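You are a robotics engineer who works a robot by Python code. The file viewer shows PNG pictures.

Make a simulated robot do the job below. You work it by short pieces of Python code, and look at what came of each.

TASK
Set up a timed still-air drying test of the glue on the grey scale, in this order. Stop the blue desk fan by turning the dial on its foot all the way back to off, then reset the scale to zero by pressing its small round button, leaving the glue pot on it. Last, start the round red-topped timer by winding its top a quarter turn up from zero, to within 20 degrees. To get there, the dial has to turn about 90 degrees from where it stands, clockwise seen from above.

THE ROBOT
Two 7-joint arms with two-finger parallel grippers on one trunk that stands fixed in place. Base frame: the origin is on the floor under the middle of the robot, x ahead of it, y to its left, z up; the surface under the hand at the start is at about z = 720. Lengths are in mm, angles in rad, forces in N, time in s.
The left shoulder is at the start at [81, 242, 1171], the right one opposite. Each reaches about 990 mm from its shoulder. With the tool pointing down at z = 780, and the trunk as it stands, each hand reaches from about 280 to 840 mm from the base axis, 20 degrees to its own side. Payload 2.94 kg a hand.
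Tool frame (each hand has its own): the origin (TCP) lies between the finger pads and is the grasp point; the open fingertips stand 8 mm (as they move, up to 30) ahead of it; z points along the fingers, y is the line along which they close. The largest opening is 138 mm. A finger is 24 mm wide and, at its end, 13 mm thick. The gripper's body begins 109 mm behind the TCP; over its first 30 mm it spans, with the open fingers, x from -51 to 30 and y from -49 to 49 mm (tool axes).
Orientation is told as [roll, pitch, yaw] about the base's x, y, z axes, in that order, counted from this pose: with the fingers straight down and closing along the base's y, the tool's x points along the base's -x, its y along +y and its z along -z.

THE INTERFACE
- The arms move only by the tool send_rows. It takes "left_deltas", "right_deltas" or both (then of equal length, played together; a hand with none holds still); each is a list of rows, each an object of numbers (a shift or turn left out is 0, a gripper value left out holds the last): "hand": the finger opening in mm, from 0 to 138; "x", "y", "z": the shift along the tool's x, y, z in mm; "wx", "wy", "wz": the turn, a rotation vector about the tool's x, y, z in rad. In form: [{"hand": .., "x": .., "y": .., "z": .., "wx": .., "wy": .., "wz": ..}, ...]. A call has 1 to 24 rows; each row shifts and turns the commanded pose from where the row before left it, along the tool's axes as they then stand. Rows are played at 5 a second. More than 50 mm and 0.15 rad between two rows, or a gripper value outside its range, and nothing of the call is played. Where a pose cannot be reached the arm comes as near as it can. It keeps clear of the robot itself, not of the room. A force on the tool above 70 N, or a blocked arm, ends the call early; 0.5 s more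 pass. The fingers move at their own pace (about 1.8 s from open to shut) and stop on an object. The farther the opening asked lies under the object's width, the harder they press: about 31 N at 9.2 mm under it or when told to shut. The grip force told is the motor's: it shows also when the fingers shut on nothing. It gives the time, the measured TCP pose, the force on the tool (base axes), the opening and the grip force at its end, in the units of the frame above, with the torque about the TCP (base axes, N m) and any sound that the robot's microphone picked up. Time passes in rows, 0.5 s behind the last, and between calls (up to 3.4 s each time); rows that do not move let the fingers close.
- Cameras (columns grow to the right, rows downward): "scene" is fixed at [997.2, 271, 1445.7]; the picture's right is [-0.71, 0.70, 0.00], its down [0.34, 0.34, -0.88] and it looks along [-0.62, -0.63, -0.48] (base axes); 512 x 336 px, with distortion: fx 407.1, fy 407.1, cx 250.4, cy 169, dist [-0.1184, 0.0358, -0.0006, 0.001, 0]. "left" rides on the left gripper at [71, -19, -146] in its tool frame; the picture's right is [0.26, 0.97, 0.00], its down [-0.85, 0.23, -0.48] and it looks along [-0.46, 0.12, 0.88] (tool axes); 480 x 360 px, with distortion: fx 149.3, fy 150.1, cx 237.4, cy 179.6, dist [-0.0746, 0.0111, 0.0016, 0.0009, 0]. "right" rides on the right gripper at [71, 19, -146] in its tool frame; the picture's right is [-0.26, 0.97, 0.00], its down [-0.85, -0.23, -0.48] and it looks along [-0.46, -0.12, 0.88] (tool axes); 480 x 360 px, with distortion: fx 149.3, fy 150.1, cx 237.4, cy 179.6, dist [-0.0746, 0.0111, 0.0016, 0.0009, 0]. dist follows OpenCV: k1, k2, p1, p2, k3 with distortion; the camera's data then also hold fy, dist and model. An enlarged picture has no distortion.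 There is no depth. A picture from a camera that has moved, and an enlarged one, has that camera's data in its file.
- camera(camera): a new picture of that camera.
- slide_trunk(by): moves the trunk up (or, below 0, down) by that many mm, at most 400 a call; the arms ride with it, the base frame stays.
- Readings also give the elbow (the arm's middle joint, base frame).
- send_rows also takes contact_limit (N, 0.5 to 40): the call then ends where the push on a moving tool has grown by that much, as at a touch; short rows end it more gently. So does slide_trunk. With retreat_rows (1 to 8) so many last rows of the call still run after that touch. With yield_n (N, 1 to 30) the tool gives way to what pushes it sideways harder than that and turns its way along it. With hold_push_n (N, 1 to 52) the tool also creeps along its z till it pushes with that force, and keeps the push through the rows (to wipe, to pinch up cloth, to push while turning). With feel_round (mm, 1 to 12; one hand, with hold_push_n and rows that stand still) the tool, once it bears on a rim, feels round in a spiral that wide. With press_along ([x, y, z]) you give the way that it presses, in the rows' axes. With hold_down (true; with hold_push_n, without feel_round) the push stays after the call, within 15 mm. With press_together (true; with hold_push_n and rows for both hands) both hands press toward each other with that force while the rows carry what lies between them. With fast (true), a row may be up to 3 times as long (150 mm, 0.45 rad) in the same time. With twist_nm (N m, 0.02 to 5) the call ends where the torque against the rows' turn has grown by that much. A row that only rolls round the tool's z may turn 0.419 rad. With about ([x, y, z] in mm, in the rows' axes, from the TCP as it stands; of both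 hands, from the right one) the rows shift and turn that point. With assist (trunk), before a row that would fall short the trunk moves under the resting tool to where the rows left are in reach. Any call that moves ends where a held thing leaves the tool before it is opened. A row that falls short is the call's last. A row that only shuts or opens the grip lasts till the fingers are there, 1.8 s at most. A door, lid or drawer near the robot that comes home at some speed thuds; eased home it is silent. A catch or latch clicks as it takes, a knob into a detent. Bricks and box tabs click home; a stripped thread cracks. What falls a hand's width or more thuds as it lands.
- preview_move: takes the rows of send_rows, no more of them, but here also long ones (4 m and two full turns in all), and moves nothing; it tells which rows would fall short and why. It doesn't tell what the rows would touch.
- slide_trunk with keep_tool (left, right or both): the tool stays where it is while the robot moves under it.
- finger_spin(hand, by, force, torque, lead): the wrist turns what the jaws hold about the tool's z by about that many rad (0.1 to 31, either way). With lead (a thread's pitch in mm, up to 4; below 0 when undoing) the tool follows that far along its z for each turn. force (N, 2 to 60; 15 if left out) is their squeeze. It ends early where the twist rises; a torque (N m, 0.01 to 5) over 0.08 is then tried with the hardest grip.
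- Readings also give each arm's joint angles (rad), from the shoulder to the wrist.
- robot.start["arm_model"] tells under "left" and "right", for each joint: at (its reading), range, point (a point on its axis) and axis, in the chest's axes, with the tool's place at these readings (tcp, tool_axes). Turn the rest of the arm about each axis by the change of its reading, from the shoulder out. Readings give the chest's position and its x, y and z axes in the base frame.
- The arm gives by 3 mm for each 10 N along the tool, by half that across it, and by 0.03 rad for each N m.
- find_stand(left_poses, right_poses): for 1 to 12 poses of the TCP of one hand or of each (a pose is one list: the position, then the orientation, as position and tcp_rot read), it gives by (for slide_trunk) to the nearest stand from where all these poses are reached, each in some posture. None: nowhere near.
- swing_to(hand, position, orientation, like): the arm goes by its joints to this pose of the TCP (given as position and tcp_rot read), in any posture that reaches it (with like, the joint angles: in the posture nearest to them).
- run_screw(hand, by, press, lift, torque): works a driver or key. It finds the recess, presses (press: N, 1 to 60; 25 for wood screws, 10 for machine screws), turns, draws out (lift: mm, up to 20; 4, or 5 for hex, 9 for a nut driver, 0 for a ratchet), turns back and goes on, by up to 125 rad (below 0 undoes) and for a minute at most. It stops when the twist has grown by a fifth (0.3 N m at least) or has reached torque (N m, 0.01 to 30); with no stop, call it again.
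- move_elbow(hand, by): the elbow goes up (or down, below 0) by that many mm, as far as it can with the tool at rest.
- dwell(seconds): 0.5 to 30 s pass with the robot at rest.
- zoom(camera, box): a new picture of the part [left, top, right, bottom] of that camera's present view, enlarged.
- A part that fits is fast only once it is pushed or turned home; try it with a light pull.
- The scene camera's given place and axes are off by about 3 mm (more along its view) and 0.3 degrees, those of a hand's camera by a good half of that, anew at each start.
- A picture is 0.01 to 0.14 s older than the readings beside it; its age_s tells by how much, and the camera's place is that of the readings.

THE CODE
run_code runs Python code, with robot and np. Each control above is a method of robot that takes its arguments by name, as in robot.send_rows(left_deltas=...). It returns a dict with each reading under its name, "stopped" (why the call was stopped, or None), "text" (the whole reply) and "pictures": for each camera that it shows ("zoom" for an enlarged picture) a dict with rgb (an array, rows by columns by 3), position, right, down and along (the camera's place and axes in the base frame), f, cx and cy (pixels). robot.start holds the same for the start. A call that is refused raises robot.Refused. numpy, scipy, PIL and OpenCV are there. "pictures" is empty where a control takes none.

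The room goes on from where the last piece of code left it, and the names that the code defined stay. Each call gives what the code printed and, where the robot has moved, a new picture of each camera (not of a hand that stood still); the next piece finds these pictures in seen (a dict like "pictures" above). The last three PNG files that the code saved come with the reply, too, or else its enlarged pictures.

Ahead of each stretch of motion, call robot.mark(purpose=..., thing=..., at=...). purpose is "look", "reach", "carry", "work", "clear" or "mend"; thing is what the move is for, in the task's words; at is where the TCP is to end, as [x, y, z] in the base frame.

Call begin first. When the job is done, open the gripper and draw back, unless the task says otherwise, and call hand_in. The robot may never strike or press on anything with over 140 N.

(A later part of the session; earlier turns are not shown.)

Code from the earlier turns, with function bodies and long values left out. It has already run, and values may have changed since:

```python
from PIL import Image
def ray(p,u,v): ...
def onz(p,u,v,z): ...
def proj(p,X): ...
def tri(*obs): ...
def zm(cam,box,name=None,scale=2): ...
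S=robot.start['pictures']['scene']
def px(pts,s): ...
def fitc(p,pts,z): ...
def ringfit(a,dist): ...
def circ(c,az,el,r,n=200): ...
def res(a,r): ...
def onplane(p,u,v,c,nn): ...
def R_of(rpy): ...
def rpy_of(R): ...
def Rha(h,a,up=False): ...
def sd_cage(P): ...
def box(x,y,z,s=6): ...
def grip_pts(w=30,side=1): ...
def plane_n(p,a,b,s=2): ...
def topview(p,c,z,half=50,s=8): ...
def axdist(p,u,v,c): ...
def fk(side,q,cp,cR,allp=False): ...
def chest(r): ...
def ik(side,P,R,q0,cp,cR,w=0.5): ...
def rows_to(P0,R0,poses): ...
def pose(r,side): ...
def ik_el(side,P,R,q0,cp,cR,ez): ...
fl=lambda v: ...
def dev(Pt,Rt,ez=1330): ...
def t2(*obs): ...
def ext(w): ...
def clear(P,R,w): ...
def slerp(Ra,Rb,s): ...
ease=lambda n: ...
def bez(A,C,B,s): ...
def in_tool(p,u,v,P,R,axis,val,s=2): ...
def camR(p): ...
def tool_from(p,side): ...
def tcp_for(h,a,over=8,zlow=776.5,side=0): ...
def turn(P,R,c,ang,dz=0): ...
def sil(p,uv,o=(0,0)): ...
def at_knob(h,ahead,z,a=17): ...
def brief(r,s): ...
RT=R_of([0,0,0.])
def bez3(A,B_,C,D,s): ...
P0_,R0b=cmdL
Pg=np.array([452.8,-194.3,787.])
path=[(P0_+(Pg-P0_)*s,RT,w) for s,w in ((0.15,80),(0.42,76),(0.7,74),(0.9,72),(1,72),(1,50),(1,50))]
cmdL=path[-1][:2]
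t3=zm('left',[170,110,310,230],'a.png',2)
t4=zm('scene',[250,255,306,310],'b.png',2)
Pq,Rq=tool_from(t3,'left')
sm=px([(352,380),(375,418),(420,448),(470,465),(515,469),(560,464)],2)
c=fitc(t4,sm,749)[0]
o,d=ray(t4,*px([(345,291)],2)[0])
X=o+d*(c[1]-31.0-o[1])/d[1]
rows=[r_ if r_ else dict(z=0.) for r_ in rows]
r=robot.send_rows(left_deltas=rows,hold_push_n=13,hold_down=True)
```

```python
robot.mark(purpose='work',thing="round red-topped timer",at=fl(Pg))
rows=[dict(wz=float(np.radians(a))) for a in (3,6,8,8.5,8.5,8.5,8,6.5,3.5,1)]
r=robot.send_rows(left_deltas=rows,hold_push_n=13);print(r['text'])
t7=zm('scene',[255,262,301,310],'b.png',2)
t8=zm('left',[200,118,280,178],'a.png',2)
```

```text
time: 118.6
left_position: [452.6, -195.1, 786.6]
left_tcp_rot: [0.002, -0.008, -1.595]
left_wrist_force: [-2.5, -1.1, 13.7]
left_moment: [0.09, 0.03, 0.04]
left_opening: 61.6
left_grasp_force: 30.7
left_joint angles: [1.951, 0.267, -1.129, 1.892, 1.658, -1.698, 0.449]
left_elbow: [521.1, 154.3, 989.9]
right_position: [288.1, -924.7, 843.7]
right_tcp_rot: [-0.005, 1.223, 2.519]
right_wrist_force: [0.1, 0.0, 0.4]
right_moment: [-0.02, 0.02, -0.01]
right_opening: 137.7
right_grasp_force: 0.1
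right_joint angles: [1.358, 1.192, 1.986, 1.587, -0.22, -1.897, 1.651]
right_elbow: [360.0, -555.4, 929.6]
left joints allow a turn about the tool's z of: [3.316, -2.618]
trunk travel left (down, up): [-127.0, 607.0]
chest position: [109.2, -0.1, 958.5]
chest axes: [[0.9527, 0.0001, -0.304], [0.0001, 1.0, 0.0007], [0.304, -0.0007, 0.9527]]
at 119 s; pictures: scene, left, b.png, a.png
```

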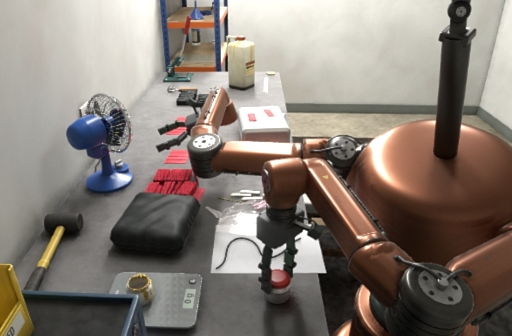

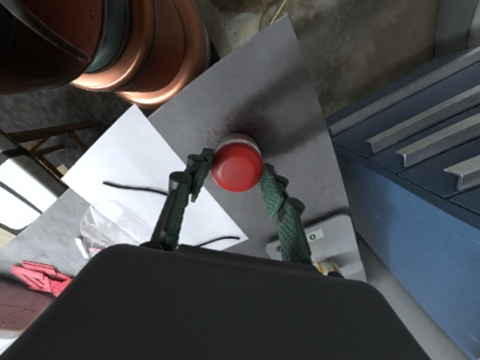

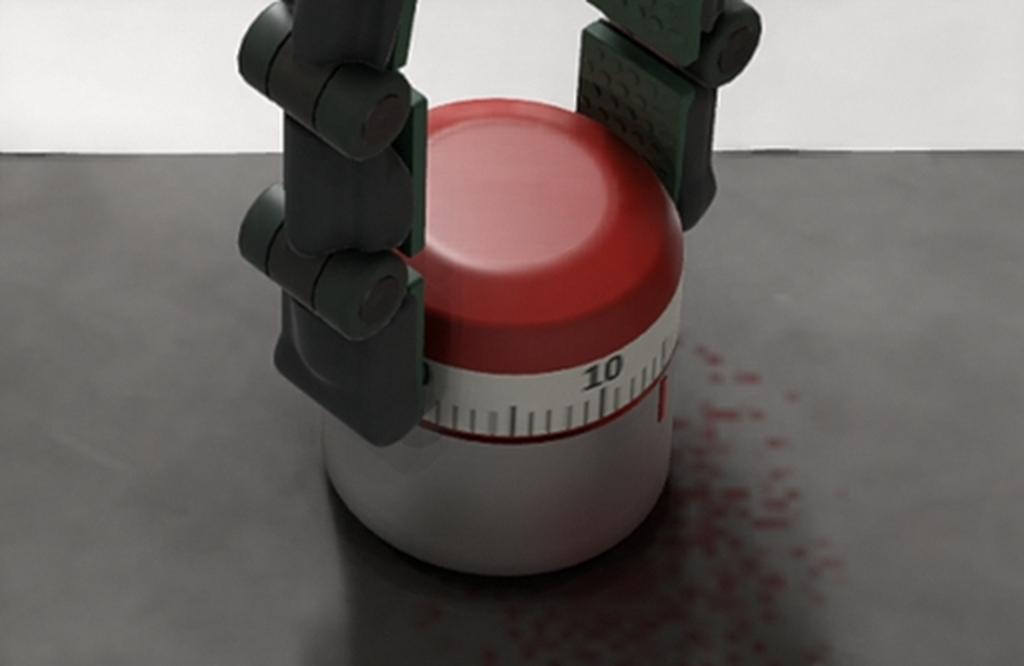

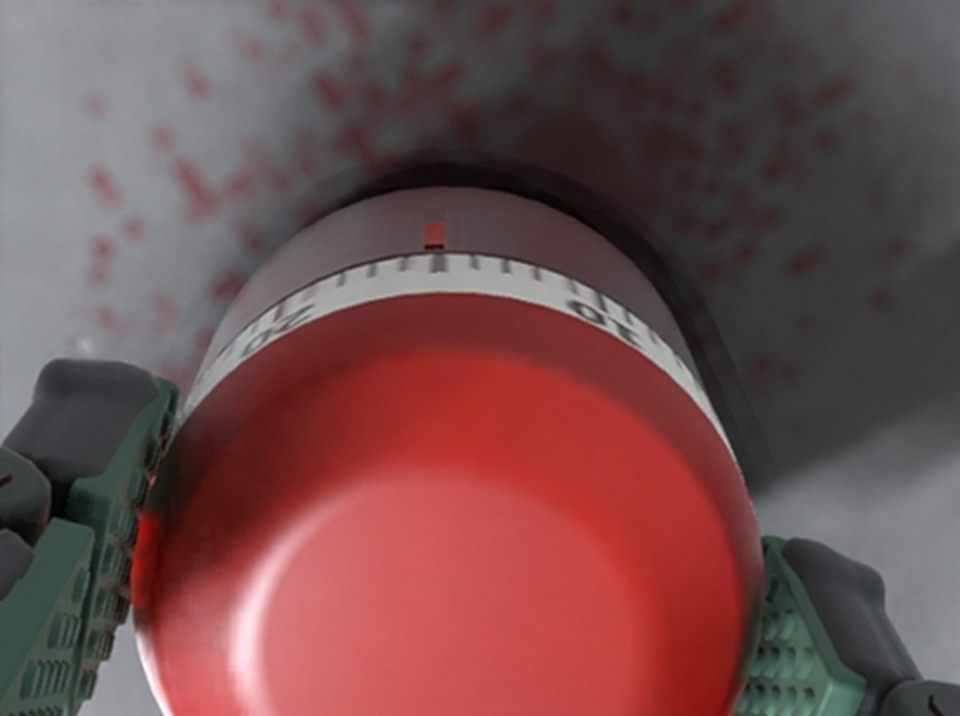

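```python
rows=[dict(z=-3.,hand=90.),dict(z=-1.),dict(z=-3.),dict(z=-10.,hand=138.),dict(z=-18.),dict(z=-24.),dict(z=-24.),dict(z=-18.),dict(z=-10.),dict(z=-4.)]
print(robot.preview_move(left_deltas=rows)['text'])
robot.mark(purpose='clear',thing="round red-topped timer",at=[452.8,-194.5,898.])
r=robot.send_rows(left_deltas=rows);print(r['text'])
e1=zm('scene',[255,262,301,310])
e2=zm('scene',[105,262,215,334])
e3=zm('right',[205,130,255,175])
e4=zm('left',[222,122,262,152])
W=lambda p:np.array(Image.fromarray(p['rgb']).resize((640,440),Image.LANCZOS))
Image.fromarray(np.vstack([np.hstack([W(e1),W(e2)]),np.hstack([W(e3),W(e4)])])).save('a.png')
Sn=robot.camera(camera='scene')['pictures']['scene']
Image.fromarray(np.vstack([S['rgb'],Sn['rgb']])).resize((1024,1344),Image.LANCZOS).save('b.png')
```

```text
every row is in reach
time: 121.0
left_position: [453.0, -193.4, 893.4]
left_tcp_rot: [0.003, 0.0, -1.594]
left_wrist_force: [0.8, 0.0, 0.6]
left_moment: [0.0, -0.03, -0.04]
left_opening: 138.0
left_grasp_force: 0.0
left_joint angles: [2.197, 0.337, -1.066, 1.791, 1.909, -1.709, 0.396]
left_elbow: [504.9, 157.5, 1091.4]
right_position: [289.2, -923.2, 841.5]
right_tcp_rot: [-0.003, 1.223, 2.521]
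right_wrist_force: [-1.1, 0.2, 1.1]
right_moment: [0.02, 0.01, 0.0]
right_opening: 137.7
right_grasp_force: 0.0
right_joint angles: [1.36, 1.194, 1.986, 1.587, -0.218, -1.899, 1.651]
right_elbow: [361.5, -555.2, 928.9]
left joints allow a turn about the tool's z of: [3.316, -3.142]
trunk travel left (down, up): [-125.0, 609.0]
chest position: [111.2, -1.3, 956.1]
chest axes: [[0.9518, 0.0003, -0.3068], [0.0, 1.0, 0.0009], [0.3068, -0.0009, 0.9518]]
at 121 s; pictures: scene, left, a.png, b.png
```

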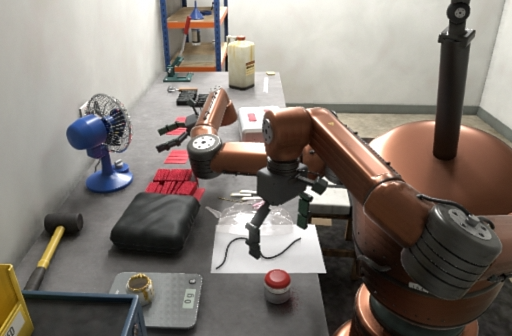

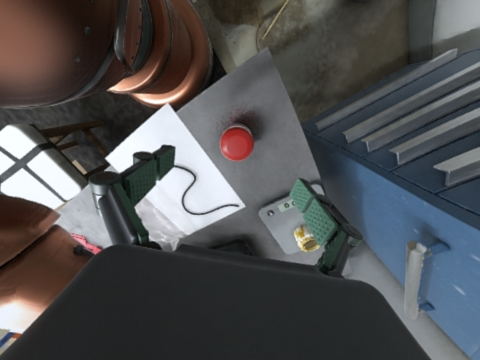

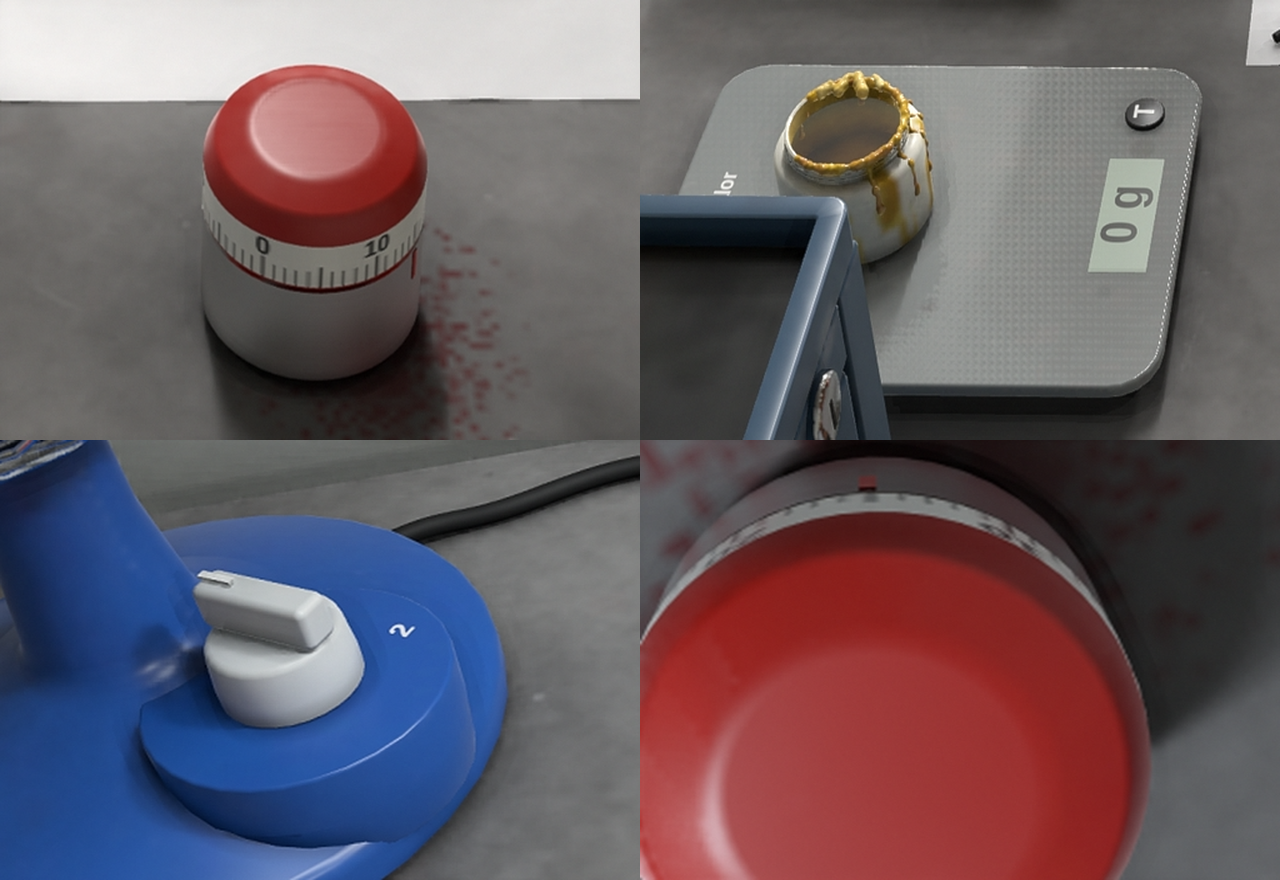

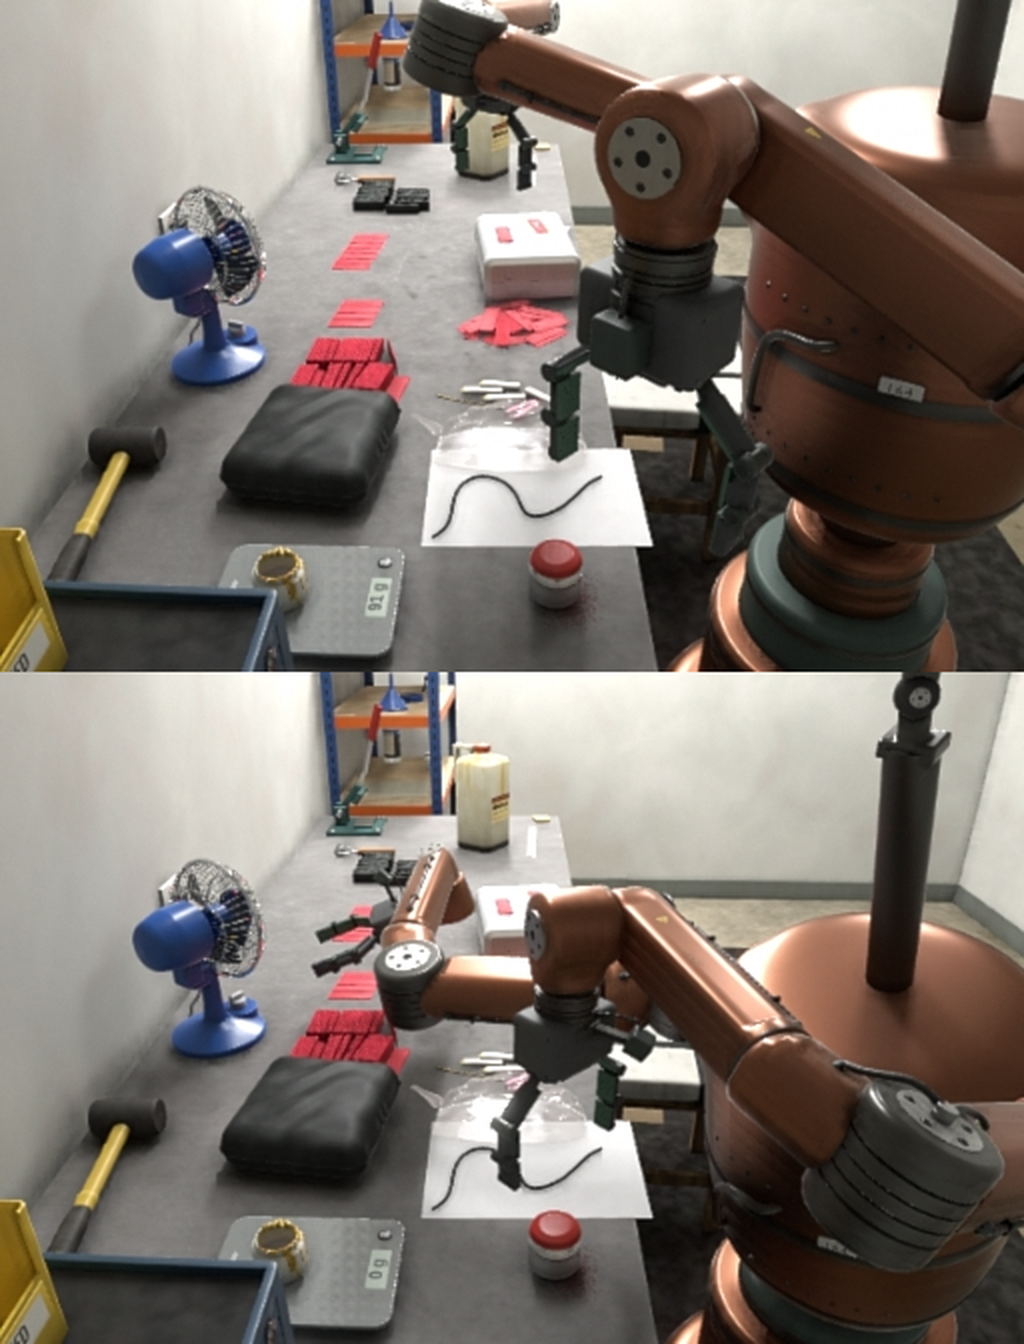

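Request:
hand_in()

```text
Handed in.
```

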